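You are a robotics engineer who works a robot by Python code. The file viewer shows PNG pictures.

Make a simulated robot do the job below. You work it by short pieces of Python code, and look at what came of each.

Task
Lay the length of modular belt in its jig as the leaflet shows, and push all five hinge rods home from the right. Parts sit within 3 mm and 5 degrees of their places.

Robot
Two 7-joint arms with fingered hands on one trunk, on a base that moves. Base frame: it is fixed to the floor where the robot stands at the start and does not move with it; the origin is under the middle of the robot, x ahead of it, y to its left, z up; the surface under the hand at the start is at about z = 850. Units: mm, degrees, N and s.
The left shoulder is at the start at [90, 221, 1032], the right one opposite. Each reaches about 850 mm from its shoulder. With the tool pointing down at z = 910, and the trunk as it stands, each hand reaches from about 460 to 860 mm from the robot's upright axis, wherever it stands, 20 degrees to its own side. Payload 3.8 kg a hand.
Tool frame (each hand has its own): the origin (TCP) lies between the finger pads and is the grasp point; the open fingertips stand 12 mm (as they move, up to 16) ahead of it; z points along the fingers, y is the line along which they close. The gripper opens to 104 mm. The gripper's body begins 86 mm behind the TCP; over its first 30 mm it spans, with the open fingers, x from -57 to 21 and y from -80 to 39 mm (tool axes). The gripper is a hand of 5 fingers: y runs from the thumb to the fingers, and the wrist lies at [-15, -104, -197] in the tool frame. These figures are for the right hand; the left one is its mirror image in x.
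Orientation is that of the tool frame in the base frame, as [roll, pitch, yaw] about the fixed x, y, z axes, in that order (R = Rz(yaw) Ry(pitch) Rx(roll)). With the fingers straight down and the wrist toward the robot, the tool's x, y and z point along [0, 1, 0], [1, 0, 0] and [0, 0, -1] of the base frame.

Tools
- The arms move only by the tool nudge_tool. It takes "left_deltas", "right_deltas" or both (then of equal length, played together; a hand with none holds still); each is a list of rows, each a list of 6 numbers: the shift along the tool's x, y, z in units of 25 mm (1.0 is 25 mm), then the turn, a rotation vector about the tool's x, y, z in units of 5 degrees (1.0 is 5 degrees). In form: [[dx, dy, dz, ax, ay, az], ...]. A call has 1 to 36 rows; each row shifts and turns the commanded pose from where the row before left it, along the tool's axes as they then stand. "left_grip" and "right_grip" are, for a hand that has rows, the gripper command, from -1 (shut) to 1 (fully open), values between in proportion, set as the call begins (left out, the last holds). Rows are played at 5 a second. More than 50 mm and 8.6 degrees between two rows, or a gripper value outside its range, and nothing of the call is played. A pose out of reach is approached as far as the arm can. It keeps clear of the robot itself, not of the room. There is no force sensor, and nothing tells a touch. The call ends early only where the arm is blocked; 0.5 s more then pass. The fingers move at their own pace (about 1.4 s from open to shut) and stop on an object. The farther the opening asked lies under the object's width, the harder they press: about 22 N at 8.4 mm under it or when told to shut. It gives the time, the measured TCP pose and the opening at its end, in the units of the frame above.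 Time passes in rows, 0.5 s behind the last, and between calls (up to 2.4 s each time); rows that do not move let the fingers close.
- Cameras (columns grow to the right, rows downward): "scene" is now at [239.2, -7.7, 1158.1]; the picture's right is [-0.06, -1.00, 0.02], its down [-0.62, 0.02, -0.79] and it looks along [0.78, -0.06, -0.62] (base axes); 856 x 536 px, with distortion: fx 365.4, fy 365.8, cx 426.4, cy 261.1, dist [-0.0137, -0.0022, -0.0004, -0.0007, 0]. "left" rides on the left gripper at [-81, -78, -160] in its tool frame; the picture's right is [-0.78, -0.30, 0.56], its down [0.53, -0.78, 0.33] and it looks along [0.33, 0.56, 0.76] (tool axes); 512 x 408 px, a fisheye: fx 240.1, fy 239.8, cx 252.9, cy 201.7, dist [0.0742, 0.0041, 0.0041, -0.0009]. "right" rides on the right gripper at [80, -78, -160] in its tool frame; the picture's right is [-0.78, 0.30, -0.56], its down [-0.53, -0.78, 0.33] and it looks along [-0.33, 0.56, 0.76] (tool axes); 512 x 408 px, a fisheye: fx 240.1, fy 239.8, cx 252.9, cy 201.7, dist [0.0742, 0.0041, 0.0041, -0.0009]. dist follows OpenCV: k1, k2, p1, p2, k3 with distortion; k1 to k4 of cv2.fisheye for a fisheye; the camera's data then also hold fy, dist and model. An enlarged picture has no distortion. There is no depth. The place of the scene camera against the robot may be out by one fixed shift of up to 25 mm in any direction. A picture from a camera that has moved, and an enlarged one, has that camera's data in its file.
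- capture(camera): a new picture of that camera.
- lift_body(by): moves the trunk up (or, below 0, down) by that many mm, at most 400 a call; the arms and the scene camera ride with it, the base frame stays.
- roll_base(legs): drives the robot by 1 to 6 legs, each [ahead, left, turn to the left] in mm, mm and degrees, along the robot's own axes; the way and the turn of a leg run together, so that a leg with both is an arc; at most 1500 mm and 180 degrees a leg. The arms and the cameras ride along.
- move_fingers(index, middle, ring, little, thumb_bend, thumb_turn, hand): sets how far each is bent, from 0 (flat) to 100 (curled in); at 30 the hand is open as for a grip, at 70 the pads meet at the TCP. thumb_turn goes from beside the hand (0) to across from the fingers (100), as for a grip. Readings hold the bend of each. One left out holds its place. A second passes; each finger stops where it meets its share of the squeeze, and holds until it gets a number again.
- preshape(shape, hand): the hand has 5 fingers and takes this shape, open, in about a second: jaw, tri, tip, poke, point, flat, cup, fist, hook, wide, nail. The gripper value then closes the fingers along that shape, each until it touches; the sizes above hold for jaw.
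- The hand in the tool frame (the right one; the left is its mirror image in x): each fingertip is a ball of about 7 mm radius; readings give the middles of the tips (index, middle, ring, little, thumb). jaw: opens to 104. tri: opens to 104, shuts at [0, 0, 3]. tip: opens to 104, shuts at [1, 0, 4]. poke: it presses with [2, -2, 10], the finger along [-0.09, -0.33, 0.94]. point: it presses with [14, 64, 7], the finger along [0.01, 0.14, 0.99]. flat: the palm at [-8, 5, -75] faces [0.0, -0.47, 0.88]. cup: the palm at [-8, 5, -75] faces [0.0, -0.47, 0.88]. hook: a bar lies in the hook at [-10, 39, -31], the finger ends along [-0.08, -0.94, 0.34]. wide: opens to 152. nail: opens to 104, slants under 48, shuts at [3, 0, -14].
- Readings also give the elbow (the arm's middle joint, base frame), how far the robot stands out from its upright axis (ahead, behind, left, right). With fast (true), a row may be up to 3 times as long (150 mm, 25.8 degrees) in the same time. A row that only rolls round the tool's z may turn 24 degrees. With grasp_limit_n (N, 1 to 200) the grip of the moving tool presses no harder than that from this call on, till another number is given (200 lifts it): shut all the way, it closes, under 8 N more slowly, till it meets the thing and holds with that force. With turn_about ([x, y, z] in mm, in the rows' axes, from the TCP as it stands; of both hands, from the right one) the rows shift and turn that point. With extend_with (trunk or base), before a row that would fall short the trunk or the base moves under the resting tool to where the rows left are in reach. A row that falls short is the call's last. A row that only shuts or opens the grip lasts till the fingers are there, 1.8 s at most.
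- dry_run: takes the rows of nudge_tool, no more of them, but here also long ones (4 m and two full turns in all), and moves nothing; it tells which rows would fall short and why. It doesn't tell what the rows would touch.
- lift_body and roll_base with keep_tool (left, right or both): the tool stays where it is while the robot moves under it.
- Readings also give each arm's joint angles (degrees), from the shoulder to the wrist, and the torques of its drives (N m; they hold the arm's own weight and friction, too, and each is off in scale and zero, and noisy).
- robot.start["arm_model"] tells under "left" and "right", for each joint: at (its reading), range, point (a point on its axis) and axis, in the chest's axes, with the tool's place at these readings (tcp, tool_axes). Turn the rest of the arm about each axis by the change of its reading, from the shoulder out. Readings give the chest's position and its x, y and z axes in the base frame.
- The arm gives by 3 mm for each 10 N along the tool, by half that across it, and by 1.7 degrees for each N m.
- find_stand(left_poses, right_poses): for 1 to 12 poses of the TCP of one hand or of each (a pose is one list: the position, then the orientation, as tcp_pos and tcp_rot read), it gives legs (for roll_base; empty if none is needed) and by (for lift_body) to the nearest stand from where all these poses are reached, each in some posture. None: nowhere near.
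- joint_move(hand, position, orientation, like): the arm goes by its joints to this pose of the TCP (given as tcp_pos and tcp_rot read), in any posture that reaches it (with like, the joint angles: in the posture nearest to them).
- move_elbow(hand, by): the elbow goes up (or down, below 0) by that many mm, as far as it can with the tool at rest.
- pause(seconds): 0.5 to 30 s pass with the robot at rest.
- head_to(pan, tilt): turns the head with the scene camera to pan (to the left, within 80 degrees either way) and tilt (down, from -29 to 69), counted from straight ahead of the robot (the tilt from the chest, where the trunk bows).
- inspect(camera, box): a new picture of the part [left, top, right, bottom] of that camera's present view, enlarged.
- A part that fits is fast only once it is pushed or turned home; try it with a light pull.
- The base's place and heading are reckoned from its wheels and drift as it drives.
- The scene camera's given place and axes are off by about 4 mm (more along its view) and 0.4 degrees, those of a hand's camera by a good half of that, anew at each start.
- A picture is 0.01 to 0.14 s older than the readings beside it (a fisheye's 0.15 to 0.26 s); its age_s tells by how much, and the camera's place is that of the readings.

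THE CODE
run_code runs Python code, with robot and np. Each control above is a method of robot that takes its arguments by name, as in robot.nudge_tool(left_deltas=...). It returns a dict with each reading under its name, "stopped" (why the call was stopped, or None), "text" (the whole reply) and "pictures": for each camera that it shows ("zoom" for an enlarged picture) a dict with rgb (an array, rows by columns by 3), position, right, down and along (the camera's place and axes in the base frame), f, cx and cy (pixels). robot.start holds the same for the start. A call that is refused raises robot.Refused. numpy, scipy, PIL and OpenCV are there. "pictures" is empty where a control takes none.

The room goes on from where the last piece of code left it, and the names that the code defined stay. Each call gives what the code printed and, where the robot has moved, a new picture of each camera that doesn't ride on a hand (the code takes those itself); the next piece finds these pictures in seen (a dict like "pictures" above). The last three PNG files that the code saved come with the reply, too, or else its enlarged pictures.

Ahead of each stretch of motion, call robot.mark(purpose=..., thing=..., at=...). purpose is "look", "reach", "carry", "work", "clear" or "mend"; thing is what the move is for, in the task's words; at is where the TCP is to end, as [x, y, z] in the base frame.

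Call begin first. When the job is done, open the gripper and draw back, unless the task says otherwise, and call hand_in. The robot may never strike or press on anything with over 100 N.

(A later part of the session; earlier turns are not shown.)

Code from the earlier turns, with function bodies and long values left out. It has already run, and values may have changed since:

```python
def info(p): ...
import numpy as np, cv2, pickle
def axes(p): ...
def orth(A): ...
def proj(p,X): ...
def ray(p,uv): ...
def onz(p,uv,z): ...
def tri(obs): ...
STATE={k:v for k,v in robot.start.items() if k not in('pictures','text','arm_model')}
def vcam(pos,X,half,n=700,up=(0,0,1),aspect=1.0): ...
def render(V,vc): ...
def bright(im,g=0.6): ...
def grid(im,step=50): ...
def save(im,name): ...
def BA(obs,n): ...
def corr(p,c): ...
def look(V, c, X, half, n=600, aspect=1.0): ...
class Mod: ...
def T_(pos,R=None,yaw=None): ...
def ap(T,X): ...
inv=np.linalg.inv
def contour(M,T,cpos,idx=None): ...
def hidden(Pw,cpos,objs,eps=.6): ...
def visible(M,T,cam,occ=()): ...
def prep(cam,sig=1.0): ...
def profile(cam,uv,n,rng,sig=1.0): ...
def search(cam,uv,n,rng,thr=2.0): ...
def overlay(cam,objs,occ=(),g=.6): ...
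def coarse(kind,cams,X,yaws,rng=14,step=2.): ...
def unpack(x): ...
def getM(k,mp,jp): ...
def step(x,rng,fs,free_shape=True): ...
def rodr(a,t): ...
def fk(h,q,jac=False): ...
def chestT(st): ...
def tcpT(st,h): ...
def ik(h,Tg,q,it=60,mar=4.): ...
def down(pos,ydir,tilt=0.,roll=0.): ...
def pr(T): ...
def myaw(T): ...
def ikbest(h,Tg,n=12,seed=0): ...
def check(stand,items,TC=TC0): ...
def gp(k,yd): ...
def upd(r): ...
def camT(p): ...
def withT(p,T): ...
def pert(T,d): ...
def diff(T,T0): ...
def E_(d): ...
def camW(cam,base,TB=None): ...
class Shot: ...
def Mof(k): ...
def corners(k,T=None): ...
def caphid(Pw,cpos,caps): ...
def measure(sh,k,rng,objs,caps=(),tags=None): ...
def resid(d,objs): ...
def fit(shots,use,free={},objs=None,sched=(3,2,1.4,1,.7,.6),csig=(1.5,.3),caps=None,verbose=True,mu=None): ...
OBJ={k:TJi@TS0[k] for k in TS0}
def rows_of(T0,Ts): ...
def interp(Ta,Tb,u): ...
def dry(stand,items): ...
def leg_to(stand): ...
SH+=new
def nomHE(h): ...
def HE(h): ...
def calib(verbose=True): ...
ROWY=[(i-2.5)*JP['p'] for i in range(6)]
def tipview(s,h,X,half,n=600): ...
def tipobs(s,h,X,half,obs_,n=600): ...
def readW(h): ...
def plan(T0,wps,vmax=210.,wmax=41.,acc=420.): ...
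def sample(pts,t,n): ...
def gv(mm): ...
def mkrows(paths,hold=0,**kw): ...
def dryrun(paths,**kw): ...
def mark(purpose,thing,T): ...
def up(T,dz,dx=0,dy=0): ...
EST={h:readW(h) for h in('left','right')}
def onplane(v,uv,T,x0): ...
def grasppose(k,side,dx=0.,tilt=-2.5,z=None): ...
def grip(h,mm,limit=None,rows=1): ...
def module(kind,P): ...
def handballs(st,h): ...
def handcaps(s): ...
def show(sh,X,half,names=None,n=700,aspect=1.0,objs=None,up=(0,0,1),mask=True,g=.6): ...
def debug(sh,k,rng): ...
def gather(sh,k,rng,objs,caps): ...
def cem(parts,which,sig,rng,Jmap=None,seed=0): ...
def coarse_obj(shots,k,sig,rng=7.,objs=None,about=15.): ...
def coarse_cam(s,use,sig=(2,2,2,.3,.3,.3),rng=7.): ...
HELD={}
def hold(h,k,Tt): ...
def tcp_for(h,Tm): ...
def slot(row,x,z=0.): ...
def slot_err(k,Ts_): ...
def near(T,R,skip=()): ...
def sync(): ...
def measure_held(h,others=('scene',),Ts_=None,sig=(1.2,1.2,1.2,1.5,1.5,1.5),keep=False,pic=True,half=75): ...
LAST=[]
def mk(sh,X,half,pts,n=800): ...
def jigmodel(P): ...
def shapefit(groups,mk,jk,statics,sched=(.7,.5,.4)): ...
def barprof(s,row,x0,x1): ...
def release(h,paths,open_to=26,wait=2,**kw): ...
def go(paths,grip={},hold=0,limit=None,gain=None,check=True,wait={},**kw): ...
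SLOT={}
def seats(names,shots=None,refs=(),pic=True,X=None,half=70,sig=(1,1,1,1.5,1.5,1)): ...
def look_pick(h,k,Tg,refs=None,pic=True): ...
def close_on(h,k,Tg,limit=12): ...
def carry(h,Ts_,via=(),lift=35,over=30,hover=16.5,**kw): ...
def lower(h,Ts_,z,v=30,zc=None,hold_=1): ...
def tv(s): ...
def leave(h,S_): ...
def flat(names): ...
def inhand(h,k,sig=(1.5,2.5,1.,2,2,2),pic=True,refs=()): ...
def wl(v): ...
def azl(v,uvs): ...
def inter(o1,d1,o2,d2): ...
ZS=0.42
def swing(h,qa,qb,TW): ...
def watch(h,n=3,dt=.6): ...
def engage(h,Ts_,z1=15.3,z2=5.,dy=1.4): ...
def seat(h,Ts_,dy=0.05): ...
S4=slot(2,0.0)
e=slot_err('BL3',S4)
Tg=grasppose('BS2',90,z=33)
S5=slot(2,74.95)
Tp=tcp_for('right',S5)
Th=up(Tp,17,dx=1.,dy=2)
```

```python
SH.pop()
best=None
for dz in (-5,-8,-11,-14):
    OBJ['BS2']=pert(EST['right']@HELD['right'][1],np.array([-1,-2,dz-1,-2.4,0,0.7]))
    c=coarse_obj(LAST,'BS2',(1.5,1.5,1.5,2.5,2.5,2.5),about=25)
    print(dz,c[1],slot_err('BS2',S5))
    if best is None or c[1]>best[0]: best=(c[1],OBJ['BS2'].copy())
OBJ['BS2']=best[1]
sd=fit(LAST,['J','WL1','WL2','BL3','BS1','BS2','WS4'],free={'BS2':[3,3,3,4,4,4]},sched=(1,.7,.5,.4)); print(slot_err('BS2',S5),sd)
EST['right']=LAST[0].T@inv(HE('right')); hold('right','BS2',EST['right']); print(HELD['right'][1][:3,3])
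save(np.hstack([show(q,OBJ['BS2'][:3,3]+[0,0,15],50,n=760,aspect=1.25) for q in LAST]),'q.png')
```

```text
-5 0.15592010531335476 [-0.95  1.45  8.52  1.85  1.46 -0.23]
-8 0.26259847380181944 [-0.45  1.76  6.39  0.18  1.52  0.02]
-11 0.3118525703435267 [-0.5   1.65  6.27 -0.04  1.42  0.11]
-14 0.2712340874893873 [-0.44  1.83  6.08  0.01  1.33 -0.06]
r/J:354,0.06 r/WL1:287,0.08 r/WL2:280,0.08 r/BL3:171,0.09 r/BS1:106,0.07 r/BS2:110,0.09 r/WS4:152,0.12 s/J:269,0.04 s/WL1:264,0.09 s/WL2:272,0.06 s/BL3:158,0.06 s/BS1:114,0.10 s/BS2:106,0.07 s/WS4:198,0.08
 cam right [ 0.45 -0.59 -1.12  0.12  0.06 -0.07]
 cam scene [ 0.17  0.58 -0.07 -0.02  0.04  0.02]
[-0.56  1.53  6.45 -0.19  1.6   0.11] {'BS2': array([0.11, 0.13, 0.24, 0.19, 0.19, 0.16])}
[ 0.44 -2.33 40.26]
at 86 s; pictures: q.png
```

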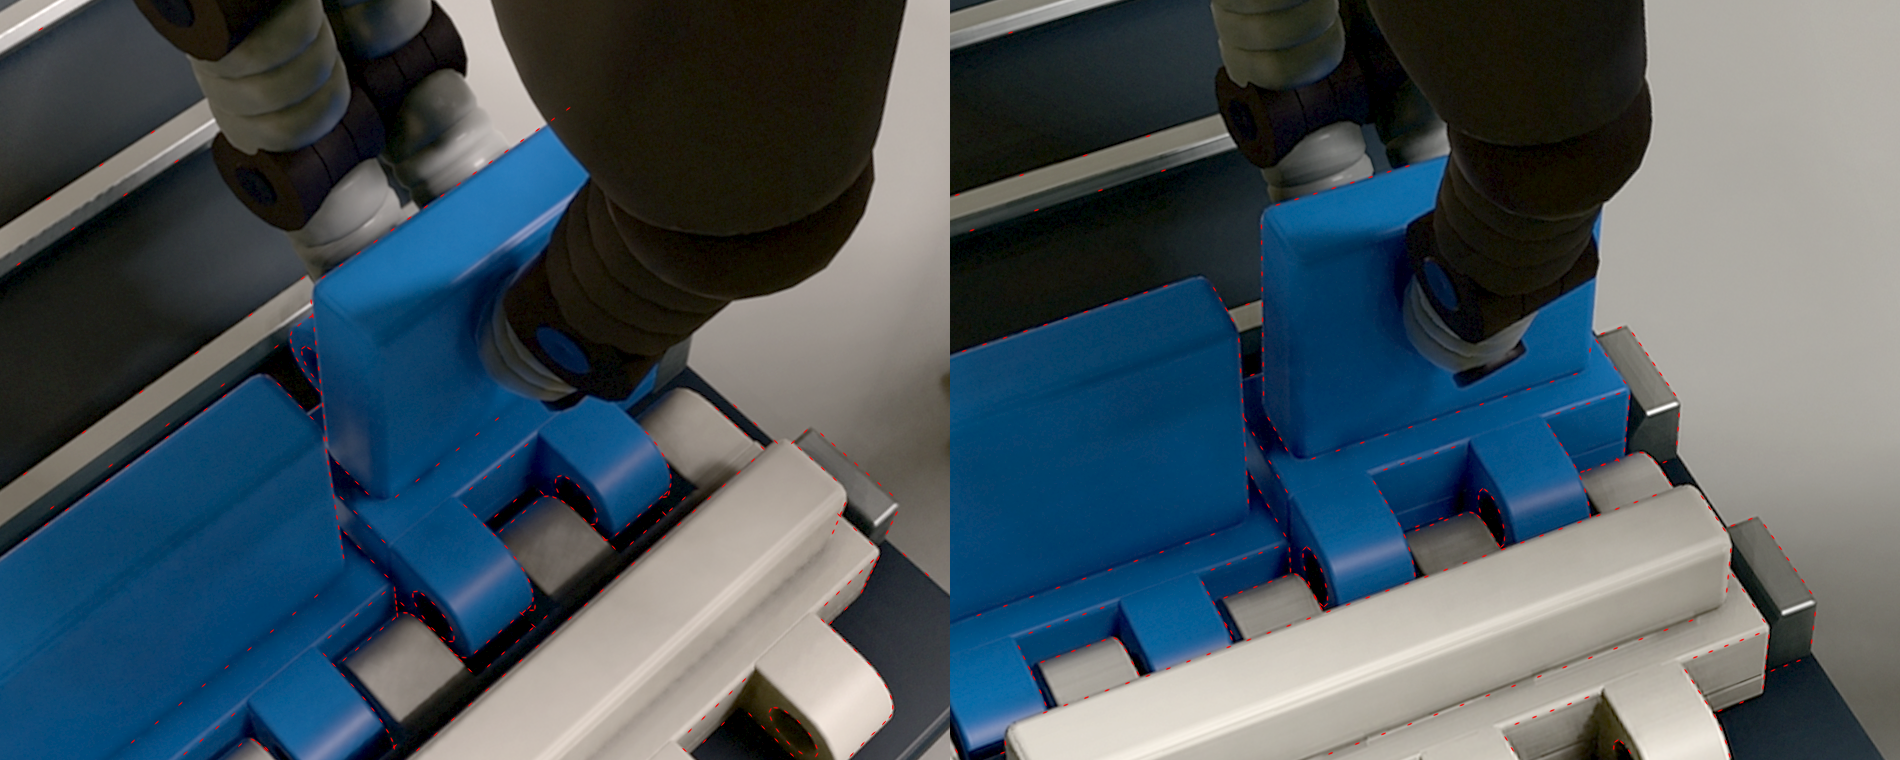

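```python
Tp=tcp_for('right',S5)
go({'right':[(up(Tp,5.4,dy=0.2),14,.3),(up(Tp,0.6,dy=.2),12)]},hold=1)
measure_held('right',Ts_=S5,half=55,sig=(1.2,1.2,2,1.5,1.5,1.5))
```

```text
right rows 8 at [ 75.  -56.1  40.9] err [-0.71  0.66  0.98  0.03 -0.03 -0.39] gap 8.7 elbow [ 371. -298.  127.]
r/J:347,0.05 r/WL1:303,0.09 r/WL2:290,0.08 r/WS4:152,0.13 r/BL3:164,0.10 r/BS1:105,0.08 r/BL1:155,0.26 r/WS2:191,0.27 r/BS2:80,0.14 s/J:254,0.04 s/WL1:264,0.10 s/WL2:276,0.08 s/WS4:204,0.09 s/BL3:153,0.08 s/BS1:114,0.09 s/BL1:308,0.08 s/WS2:188,0.11 s/BS2:76,0.09
 cam right [ 0.17 -0.02  0.17  0.1   0.05 -0.19]
 cam scene [ 0.11  0.38 -0.24  0.02  0.03  0.01]
scores 0.25 0.21 tcp vision-est [ 0.13  0.52  0.63  0.12  0.06 -0.37] 
 slip in hand [ 0.17 -0.26  0.74  0.89  0.16 -0.54] sd [0.17 0.25 0.34 0.27 0.25 0.21]
   laid WL1 x -50.10 [-0.1  -0.25  0.19  0.05  0.12  0.09]
   laid WL2 x 49.61 [-0.19 -0.18  0.4   0.11  0.03  0.13]
   laid BL3 x -0.13 [-0.13  0.21  0.36 -0.21 -0.1  -0.09]
   laid BS1 x -74.80 [ 0.3   0.13  0.38 -0.24  0.08  0.08]
 module - slot [-0.08  0.57  0.48 -0.77  0.19  0.17]
at 88 s; pictures: scene, p5.png
```

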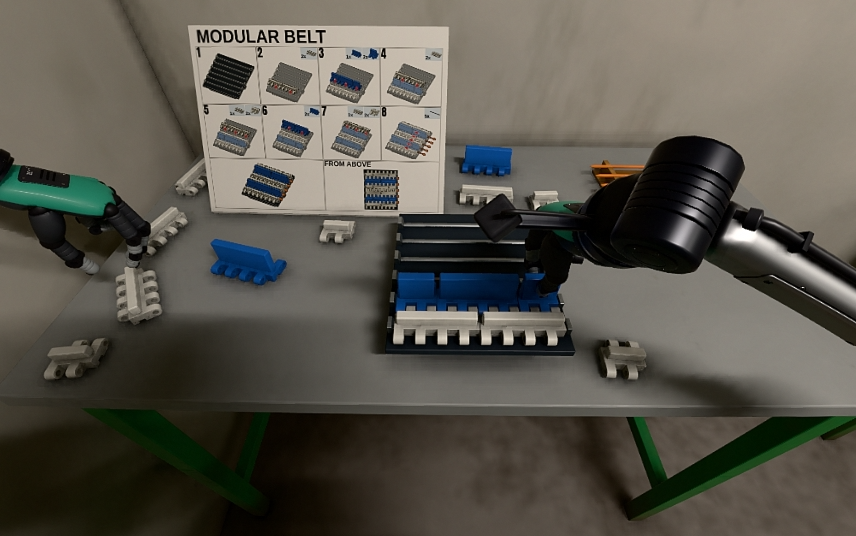

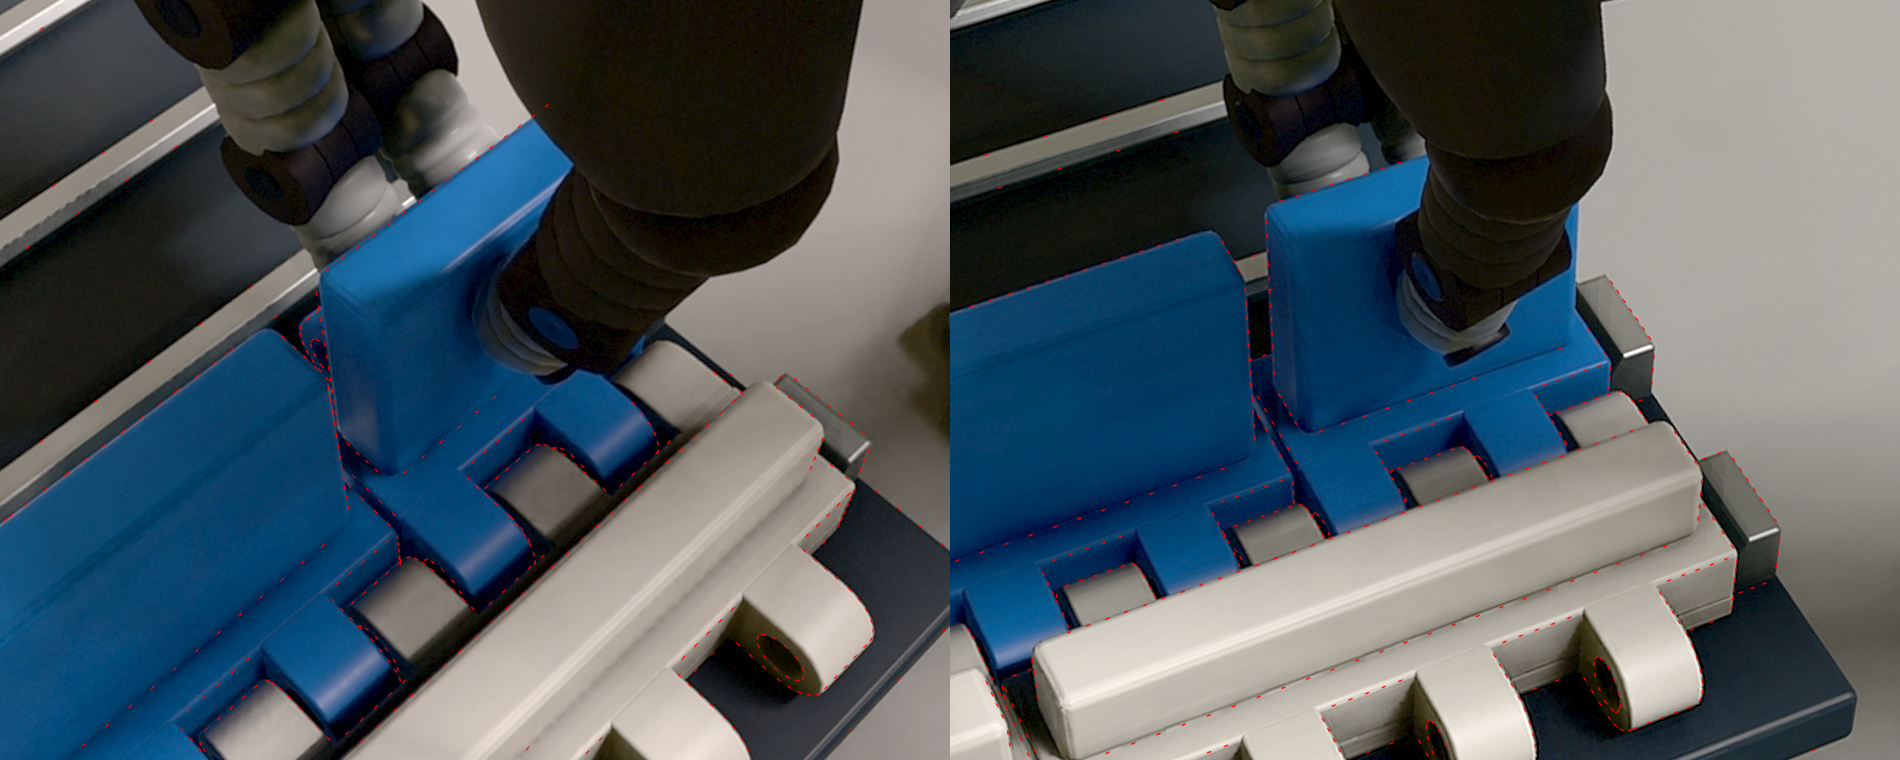

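```python
leave('right',S5)
Tw=down([330,45,75],176)
mark('clear','short blue module',Tw)
go({'right':[(up(EST['right'],42),120,22),Tw]},grip={'right':28},wait={'right':2},hold=1)
# set the left fingers as a fixed jaw, so that the thumb stands upright beside the blue flights
mark('reach','long white module for row 3',EST['left'])
r=upd(robot.move_fingers(index=72,middle=72,thumb_bend=48,hand='left'))
print(STATE['left_bend'],STATE['left_fingertips'],STATE['left_finger_gap'],STATE['left_shape'])
sr=Shot('right'); sr.cover(corners('J'),tile=(90,90)); coarse_cam(sr,['J']+list(SLOT)); fit([sr],['J']+list(SLOT),sched=(1,.7,.5))
EST['right']=sr.T@inv(HE('right')); SH.append(sr)
ss=Shot('scene'); ss.cover(corners('J'),tile=(150,94)); ss.cover(ap(EST['left'],[[-30,-70,-100],[30,60,60],[30,-70,60],[-30,60,-100]])); ss.cover(corners('BL1')); ss.cover(corners('WS1'))
fit([ss],['J','BL1','WS1','WL3']+list(SLOT),sched=(1,.7,.5))
seats(list(SLOT),shots=[ss,sr],refs=['BL1','WS1'],sig=(.3,.3,.3,.3,.3,.3),half=85)
sl=Shot('left'); sl.cover(corners('WL3')); sl.cover(ap(EST['left'],[[-30,-60,-50],[30,50,20],[30,-60,20],[-30,50,-50]])); sl.cover(corners('BL1')); coarse_cam(sl,['WL3','BL1']); fit([sl],['WL3','BL1'],sched=(1,.7,.5))
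EST['left']=sl.T@inv(HE('left')); print(diff(EST['left'],readW('left')))
va=sl.view(ap(EST['left'],[0,-15,-10]),45,900); vb=ss.view(ap(EST['left'],[0,-15,-10]),55,900)
save(np.hstack([grid(bright(va['rgb'])),grid(bright(vb['rgb']))]),'t.png')
```

```text
right rows 18 at [330.  45.  75.] err [-1.97 -0.71  1.31 -0.01 -0.1   0.24] gap 28.0 elbow [ 370. -260.  200.]
[72.0, 72.0, 95.0, 96.0, 58.0, 100.0] [[-6.5, 2.1, 1.1], [11.0, 3.5, -0.3], [25.0, -6.9, -54.6], [36.9, -9.0, -62.4], [2.2, -35.8, 2.8]] 24.5 fingers
r/J:339,0.14 r/WL1:212,0.15 r/WL2:280,0.19 r/BS1:122,0.29 r/BL3:230,0.28 r/BS2:169,0.19
 cam right [-0.59  0.75  0.05 -0.06  0.02  0.06]
s/J:379,0.03 s/BL1:307,0.07 s/WS1:202,0.09 s/WL3:305,0.07 s/WL1:264,0.09 s/WL2:281,0.06 s/BS1:114,0.11 s/BL3:155,0.10 s/BS2:103,0.13
 cam scene [-0.08  0.41 -0.26  0.01  0.    0.  ]
s/J:378,0.03 s/BL1:307,0.07 s/WS1:202,0.09 s/WL1:265,0.08 s/WL2:283,0.06 s/BS1:114,0.09 s/BL3:152,0.05 s/BS2:102,0.08 r/J:339,0.15 r/BL1:287,0.19 r/WS1:94,0.45 r/WL1:212,0.14 r/WL2:281,0.17 r/BS1:120,0.18 r/BL3:229,0.19 r/BS2:165,0.13
 cam scene [ 0.03  0.39 -0.36  0.02  0.01  0.01]
 cam right [-0.57  0.35  0.45 -0.05 -0.01  0.01]
 seat WL1 [-0.1  -0.31  0.39  0.06 -0.    0.07] sd [0.05 0.07 0.09 0.14 0.09 0.06]
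 seat WL2 [-0.19 -0.18  0.46  0.09  0.06  0.12] sd [0.05 0.07 0.09 0.13 0.08 0.05]
 seat BS1 [0.28 0.43 0.44 0.49 0.11 0.09] sd [0.09 0.1  0.1  0.17 0.16 0.17]
 seat BL3 [-0.17  0.49  0.55  0.65 -0.11 -0.13] sd [0.06 0.08 0.08 0.12 0.1  0.08]
 seat BS2 [-0.12  0.42  0.56  0.4  -0.28 -0.25] sd [0.1  0.09 0.09 0.14 0.18 0.15]
l/WL3:301,0.12 l/BL1:263,0.13
 cam left [ 1.69  1.15 -0.34  0.04  0.01  0.1 ]
[ 0.4   0.17 -1.04  0.05 -0.1   0.09]
at 94 s; pictures: scene, s0.png, t.png
```

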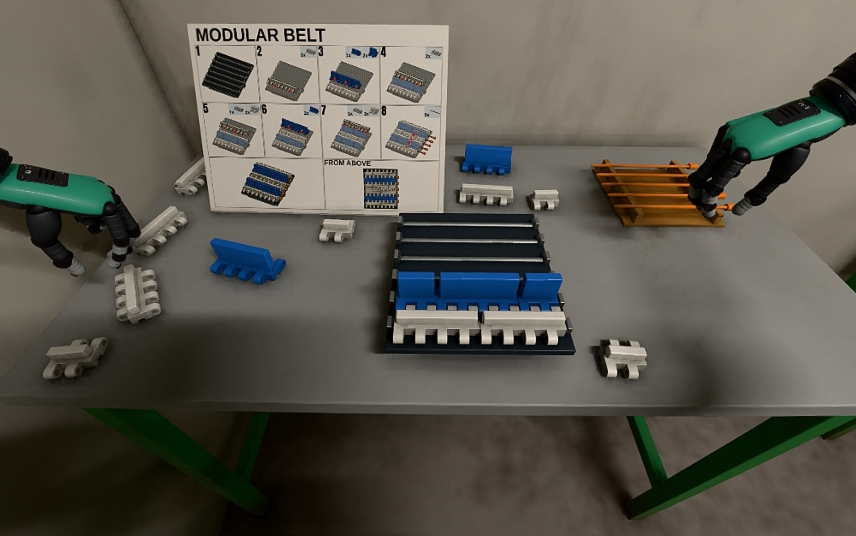

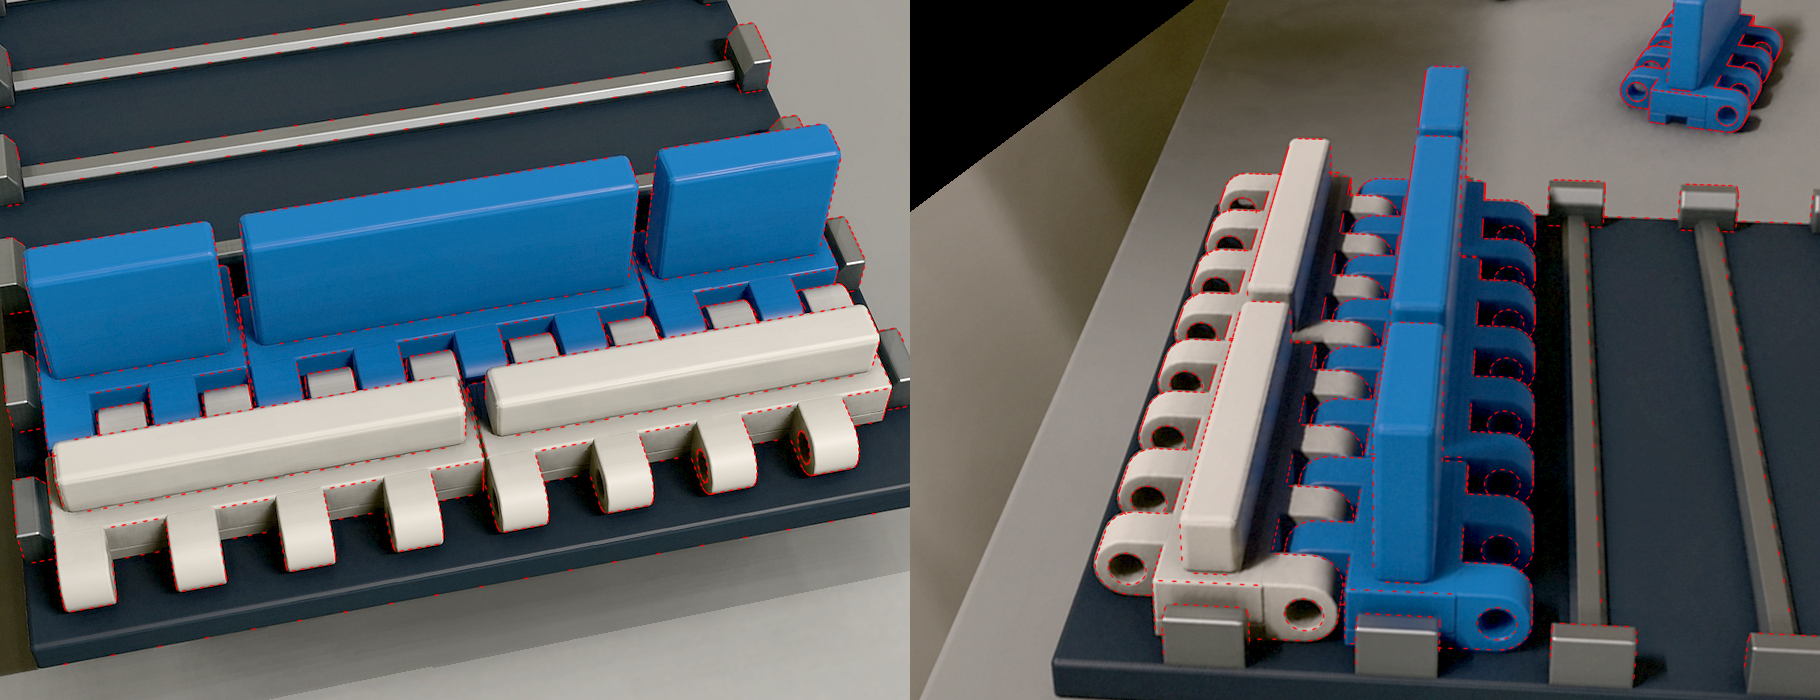

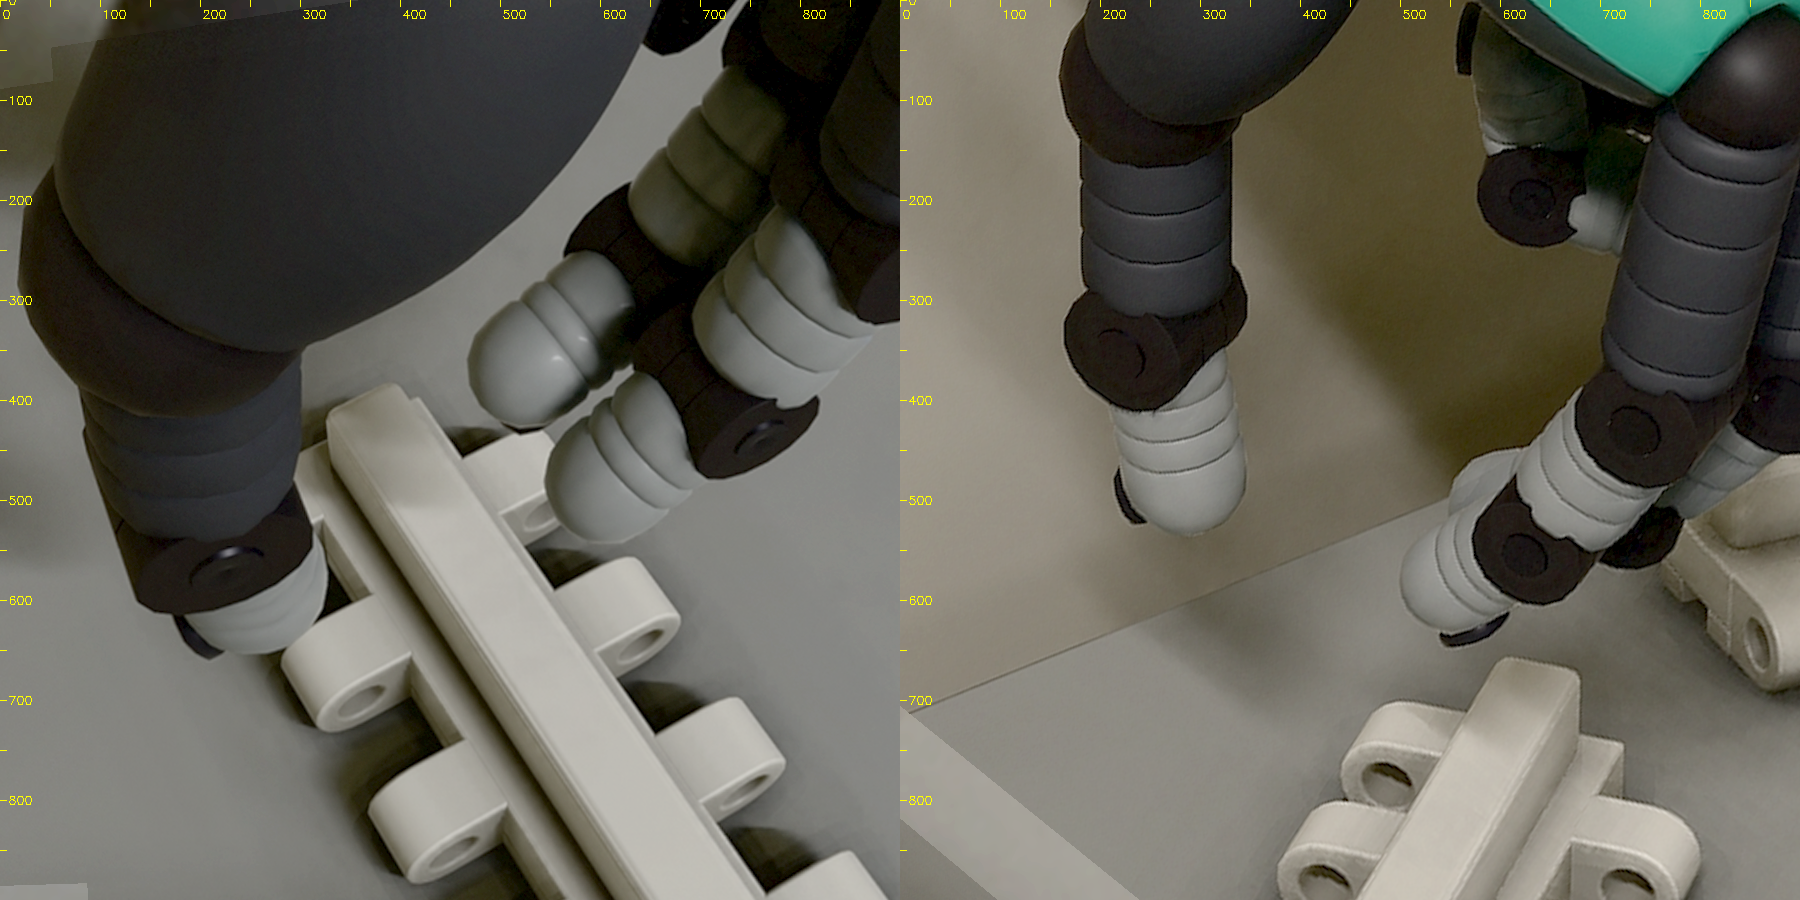

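```python
Tt=EST['left']
for nm,a,b in (('thumbIP',(227,567),(222,355)),('thumb',(255,585),(288,478)),('index',(610,480),(548,583)),('DIP',(758,440),(625,553))):
    Xq,e=tri([(va,a),(vb,b)]); print(nm,ap(inv(Tt),Xq),e)
print(onplane(vb,[(545,644),(575,640),(607,620)],Tt,-7), 55*2/900)
print('IP radius mm', 57*110/900)
for k in ('BS1','BL3','BS2'): OBJ[k]=T_([OBJ[k][0,3],ROWY[1]+.25,ZS],yaw=0)
```

```text
thumbIP [ -6.82 -43.03 -18.88] [0. 0.]
thumb [  1.4  -35.89   1.9 ] [0.21 0.21]
index [-6.49  1.84 -0.26] [0.8 0.8]
DIP [-14.7   12.19 -12.63] [0.05 0.05]
[[-7.    2.06  9.09]
 [-7.    5.73  7.24]
 [-7.    9.34  3.03]] 0.12222222222222222
IP radius mm 6.966666666666667
at 94 s; pictures: none, as the robot has not moved
```

```python
def grasp2(h,k,side,off=4.5,tilt=6.,z=23.0,dx=0.):
    T=OBJ[k]; R=down(ap(T,[dx,0,z]),myaw(T)+side,tilt); sx=1 if h=='left' else -1
    Tg=R@T_([-2.2*sx,8.2,-1.3]); yd=R[:3,1]*[1,1,0]; Tg[:3,3]+=yd/np.linalg.norm(yd)*off; return Tg
Tg=grasp2('left','WL3',90); print(Tg[:3,3],EST['left'][:3,3])
mark('reach','long white module for row 3',Tg)
go({'left':[(up(Tg,19),90)]},limit=12)
print(STATE['left_shape'],STATE['left_bend'],STATE['left_fingertips'])
if STATE['left_shape']=='fingers':
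    go({'left':[(Tg,40)]},hold=2)
    s=look_pick('left','WL3',Tg,refs=['BL1','WL4']); print(STATE['stands out'])
```

```text
[-465.86  -14.09  -21.34] [-476.89  -16.39   26.37]
left rows 4 at [-465.9  -14.1   -2.3] err [-1.13  0.64  0.45 -0.14  0.03 -0.57] gap 24.2 elbow [-546. -374.  232.]
fingers [72.0, 72.0, 95.0, 96.0, 58.0, 100.0] [[-6.5, 2.1, 1.1], [11.0, 3.5, -0.3], [25.0, -6.9, -54.6], [36.9, -9.0, -62.4], [2.2, -35.8, 2.8]]
left rows 5 at [-465.9  -14.1  -21.3] err [-0.85  0.    0.35 -0.22 -0.03 -0.57] gap 24.2 elbow [-547. -373.  227.]
l/WL3:219,0.09 l/BL1:261,0.15 l/WL4:44,0.10
 cam left [ 0.61  2.36 -0.61  0.02  0.08  0.05]
 score 0.25 tcp vision-est [-0.39  0.1  -0.42 -0.17  0.07 -0.46] tcp-grasp [-0.39  0.1  -0.42 -0.17  0.07 -0.46]
[627.0, 383.0, 551.0, 536.0]
at 97 s; pictures: scene, g2.png
```

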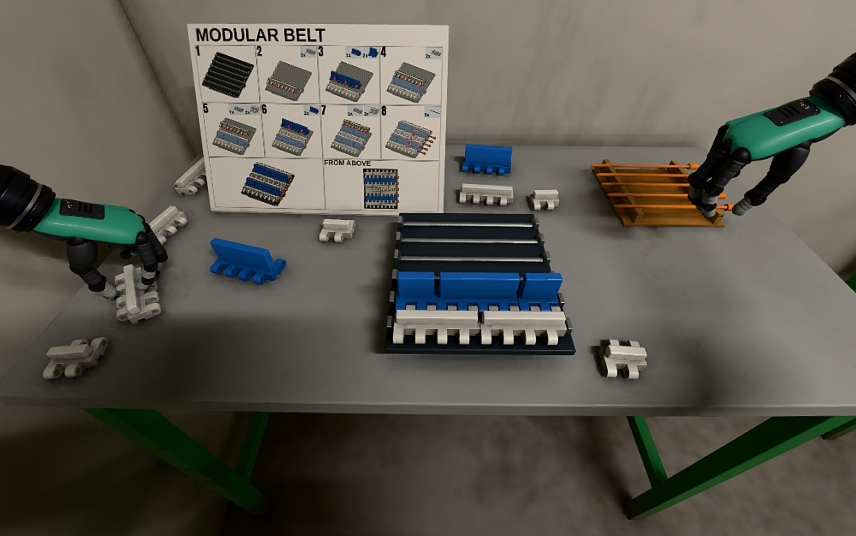

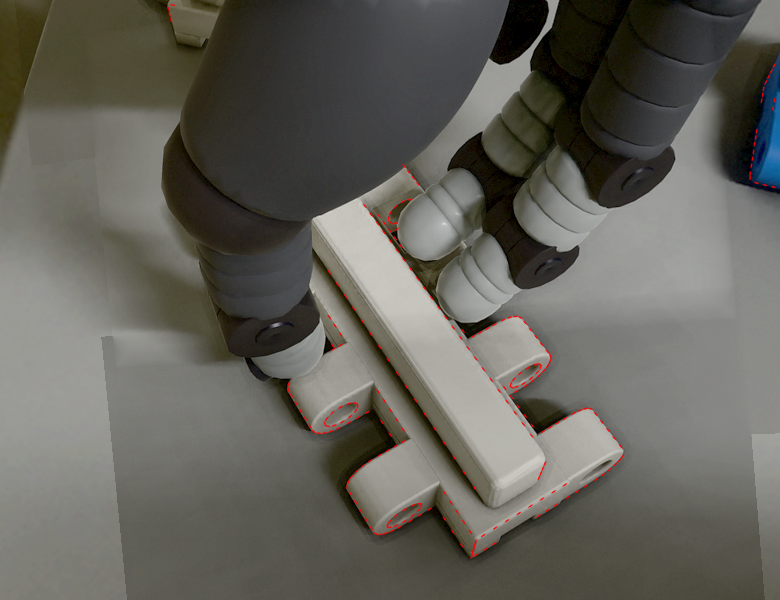

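```python
r=upd(robot.move_fingers(thumb_bend=72,hand='left'))
print(STATE['time_s'],STATE['left_bend'],STATE['left_fingertips'],STATE['left_finger_gap'],STATE['left_shape'])
OBJ['WL3']=pert(OBJ['WL3'],np.r_[EST['left'][:2,1]*3.5,0,0,0,0])
inhand('left','WL3',sig=(2,2,1,2,2,3))
```

```text
97.9 [71.0, 71.0, 95.0, 96.0, 69.0, 100.0] [[-4.6, 5.2, 3.5], [10.2, 4.8, 0.6], [25.0, -6.9, -54.6], [36.9, -9.0, -62.4], [1.9, -17.5, 3.4]] 8.3 fingers
l/WL3:220,0.08
 cam left [-0.  0.  0.  0.  0.  0.]
 score 0.27 moved [ 2.07  0.83 -1.07  0.04 -0.03  0.57] in hand [ 1.4  -4.25 24.68] [71.0, 71.0, 95.0, 96.0, 69.0, 100.0]
at 98 s; pictures: scene, h3.png
```

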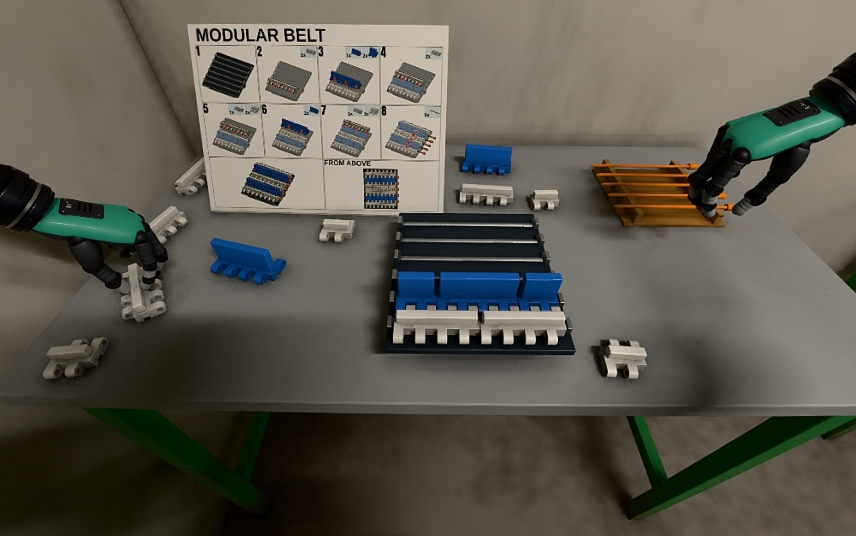

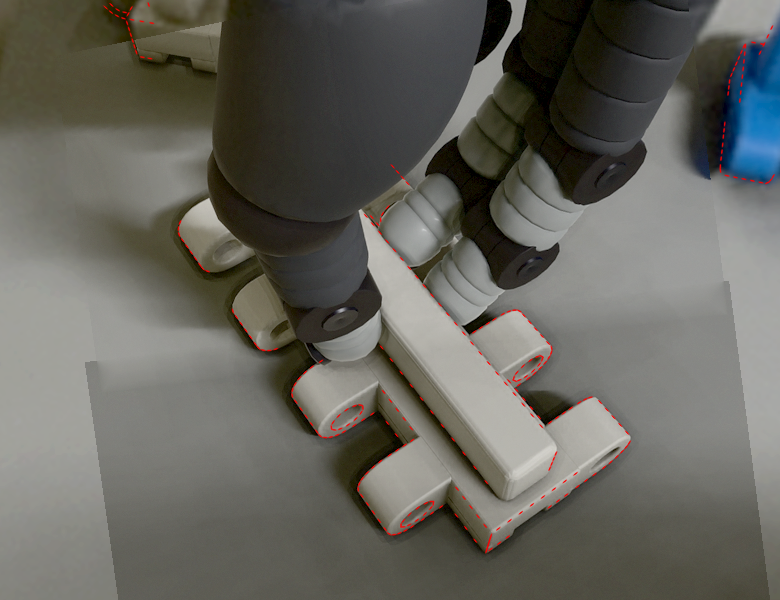

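```python
S6=slot(3,-49.95); Tp=tcp_for('left',S6)
mark('carry','long white module, row 3 left',Tp)
Th=up(Tp,18,dy=2.5)
go({'left':[(up(EST['left'],85),130,35),(up(Th,32,dx=-130,dy=35),None,45),(up(Th,16,dy=16),None,12),(up(Th,4,dy=1),60,3),(Th,30)]},hold=2)
measure_held('left',Ts_=S6,others=('right',),keep=True,sig=(1.5,1.5,2,2,2,2.5)); print(STATE['left_bend'],STATE['left_fingertips'],HELD['left'][1][:3,3])
```

```text
left rows 19 at [-48.5  -9.6  42.1] err [-0.61 -2.31  0.93  0.1   0.   -0.13] gap 8.3 elbow [-374. -202.  220.]
l/J:266,0.04 l/WL1:302,0.10 l/WL2:271,0.11 l/BL3:261,0.09 l/BS1:110,0.09 l/BS2:163,0.11 l/WL3:218,0.08 r/J:296,0.14 r/WL1:211,0.15 r/WL2:279,0.17 r/BL3:216,0.14 r/BS1:76,0.21 r/BS2:167,0.12 r/WL3:215,0.14
 cam left [-0.29  0.22  0.06  0.13  0.01  0.01]
 cam right [-0.79  0.95 -0.08 -0.1   0.02  0.04]
scores 0.29 0.36 tcp vision-est [-0.46  0.33  0.42  0.18  0.05  0.01] 
 slip in hand [0.15 0.29 0.16 0.02 0.13 0.58] sd [0.08 0.07 0.1  0.15 0.13 0.06]
   laid BL3 x -0.20 [-0.2   0.36  0.5   0.01 -0.05  0.12]
   laid BS1 x -74.78 [ 0.32  0.31  0.41  0.03 -0.03  0.08]
   laid BS2 x 74.68 [-0.27  0.41  0.44  0.29  0.04  0.04]
 module - slot [-0.93  2.04 18.66  0.22  0.12 -0.64]
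[71.0, 71.0, 95.0, 96.0, 70.0, 100.0] [[-5.9, 5.2, 2.2], [10.5, 3.8, 1.7], [25.0, -6.9, -54.6], [36.9, -9.0, -62.4], [0.5, -17.4, 3.0]] [ 1.55 -3.96 24.84]
at 102 s; pictures: scene, p4.png
```

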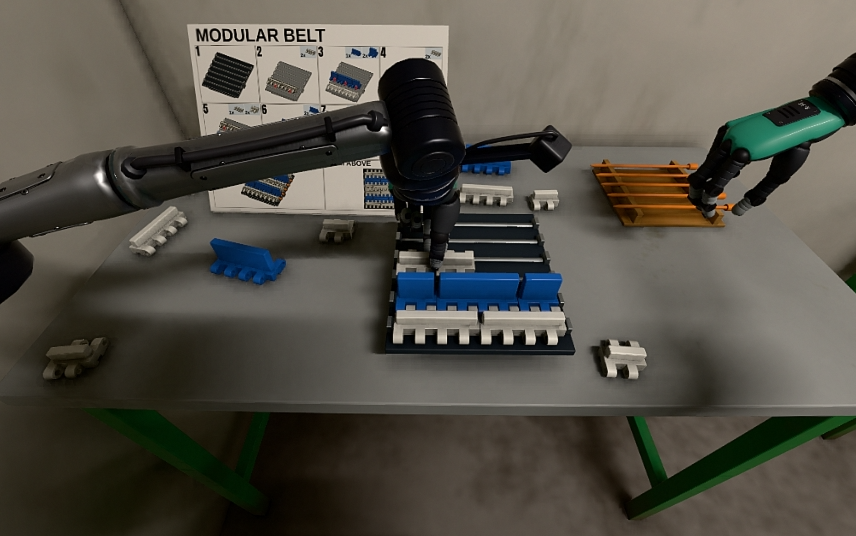

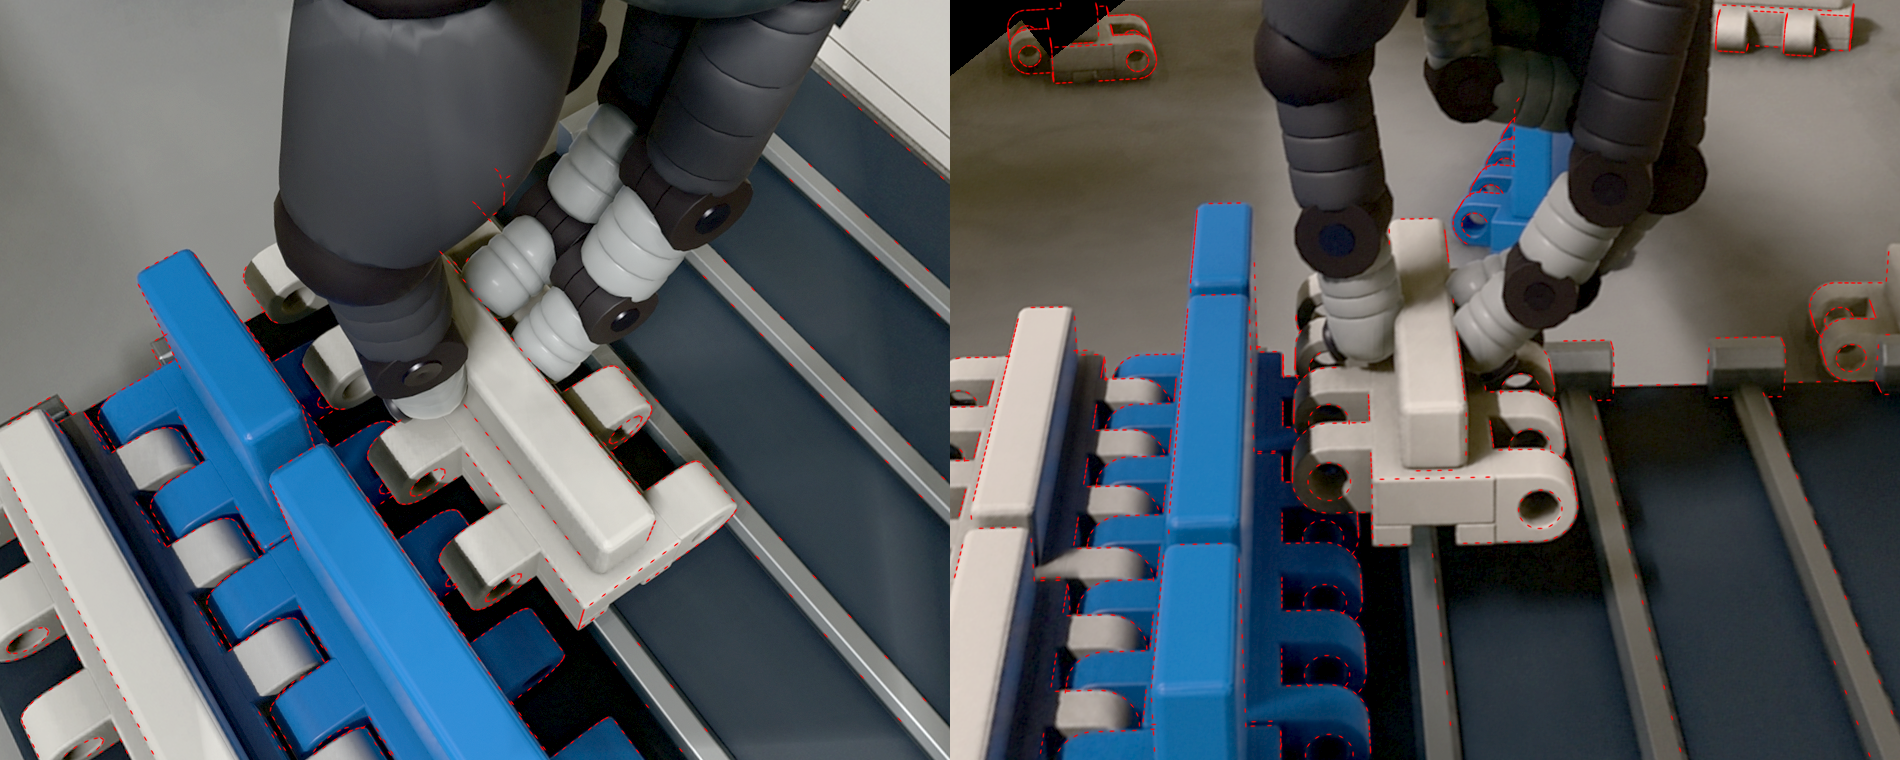

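```python
engage('left',S6,dy=1.6)
measure_held('left',Ts_=S6,others=('right',))
```

```text
left rows 7 at [-48.4 -10.9  29.3] err [ 0.05  1.86  0.43  0.09  0.06 -0.22] gap 8.3 elbow [-378. -200.  215.]
l/J:258,0.04 l/WL1:298,0.10 l/WL2:270,0.11 l/BL3:255,0.09 l/BS1:95,0.09 l/BS2:164,0.12 l/WL3:190,0.07 r/J:281,0.14 r/WL1:212,0.14 r/WL2:281,0.17 r/BL3:210,0.13 r/BS1:81,0.11 r/BS2:167,0.12 r/WL3:197,0.15
 cam left [ 0.58 -0.07 -0.44  0.09  0.12 -0.09]
 cam right [-0.75  0.96 -0.13 -0.12  0.03  0.04]
scores 0.30 0.33 tcp vision-est [ 0.36  0.11  0.05  0.15  0.13 -0.17] 
 slip in hand [ 0.03  0.03 -0.01 -0.02 -0.03  0.01] sd [0.08 0.07 0.1  0.15 0.13 0.06]
   laid BL3 x -0.16 [-0.16  0.35  0.53  0.03 -0.07  0.08]
   laid BS1 x -74.70 [ 0.4   0.35  0.47  0.09 -0.05  0.02]
   laid BS2 x 74.68 [-0.27  0.47  0.49  0.35  0.05  0.04]
 module - slot [ 0.25  1.7   5.05  0.17  0.1  -0.17]
at 103 s; pictures: scene, p5.png
```

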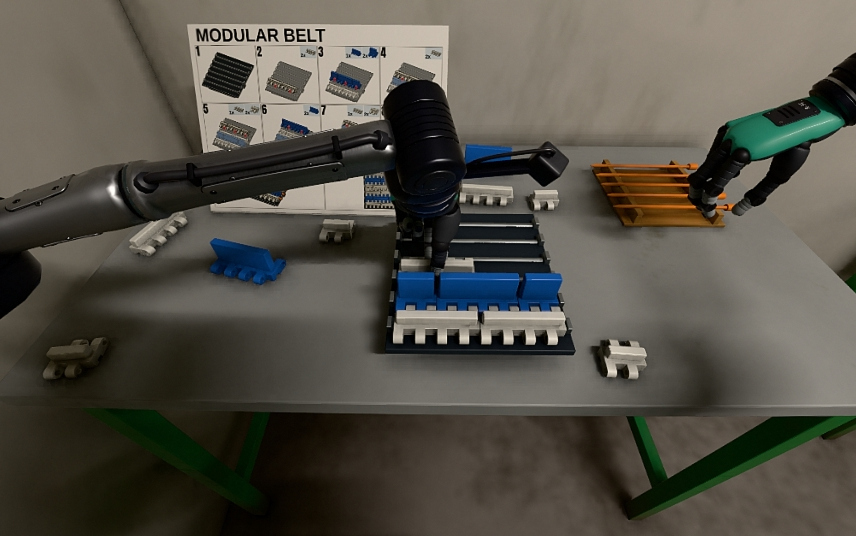

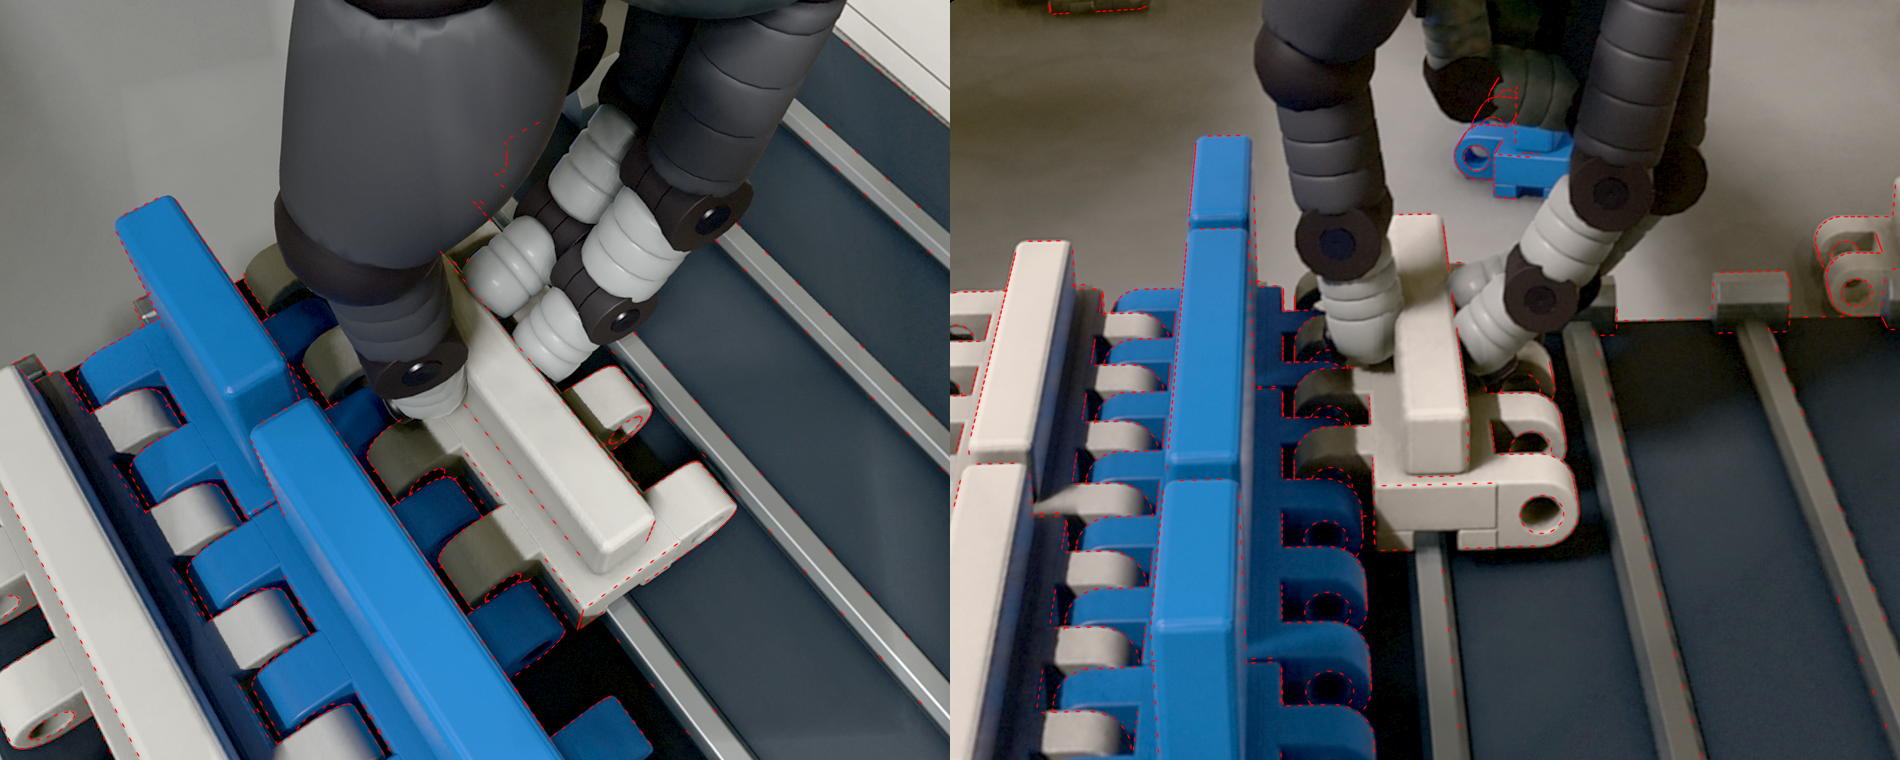

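```python
seat('left',S6,dy=0.2)
measure_held('left',Ts_=S6,others=('right',))
```

```text
left rows 6 at [-48.4 -12.2  24.7] err [ 0.3   0.48  0.65  0.11 -0.37  0.37] gap 8.3 elbow [-377. -201.  220.]
l/J:259,0.03 l/WL1:300,0.09 l/WL2:269,0.11 l/BL3:258,0.09 l/BS1:88,0.12 l/BS2:164,0.11 l/WL3:149,0.11 r/J:286,0.14 r/WL1:212,0.14 r/WL2:281,0.16 r/BL3:212,0.11 r/BS1:59,0.13 r/BS2:171,0.11 r/WL3:160,0.16
 cam left [-0.69  0.48  0.21  0.08 -0.21  0.18]
 cam right [-0.62  1.3  -0.2  -0.15  0.03  0.04]
scores 0.30 0.31 tcp vision-est [ 0.1   0.42  0.17  0.13 -0.38  0.32] 
 slip in hand [-0.05 -0.52 -0.51  0.42  0.01  0.21] sd [0.08 0.08 0.11 0.17 0.15 0.09]
   laid BL3 x -0.17 [-0.17  0.28  0.55 -0.05 -0.1   0.13]
   laid BS1 x -74.67 [ 0.43  0.32  0.53  0.14 -0.06 -0.08]
   laid BS2 x 74.68 [-0.27  0.46  0.51  0.37  0.06  0.07]
 module - slot [ 0.35  0.2   1.11 -0.29 -0.39  0.11]
at 105 s; pictures: scene, p6.png
```

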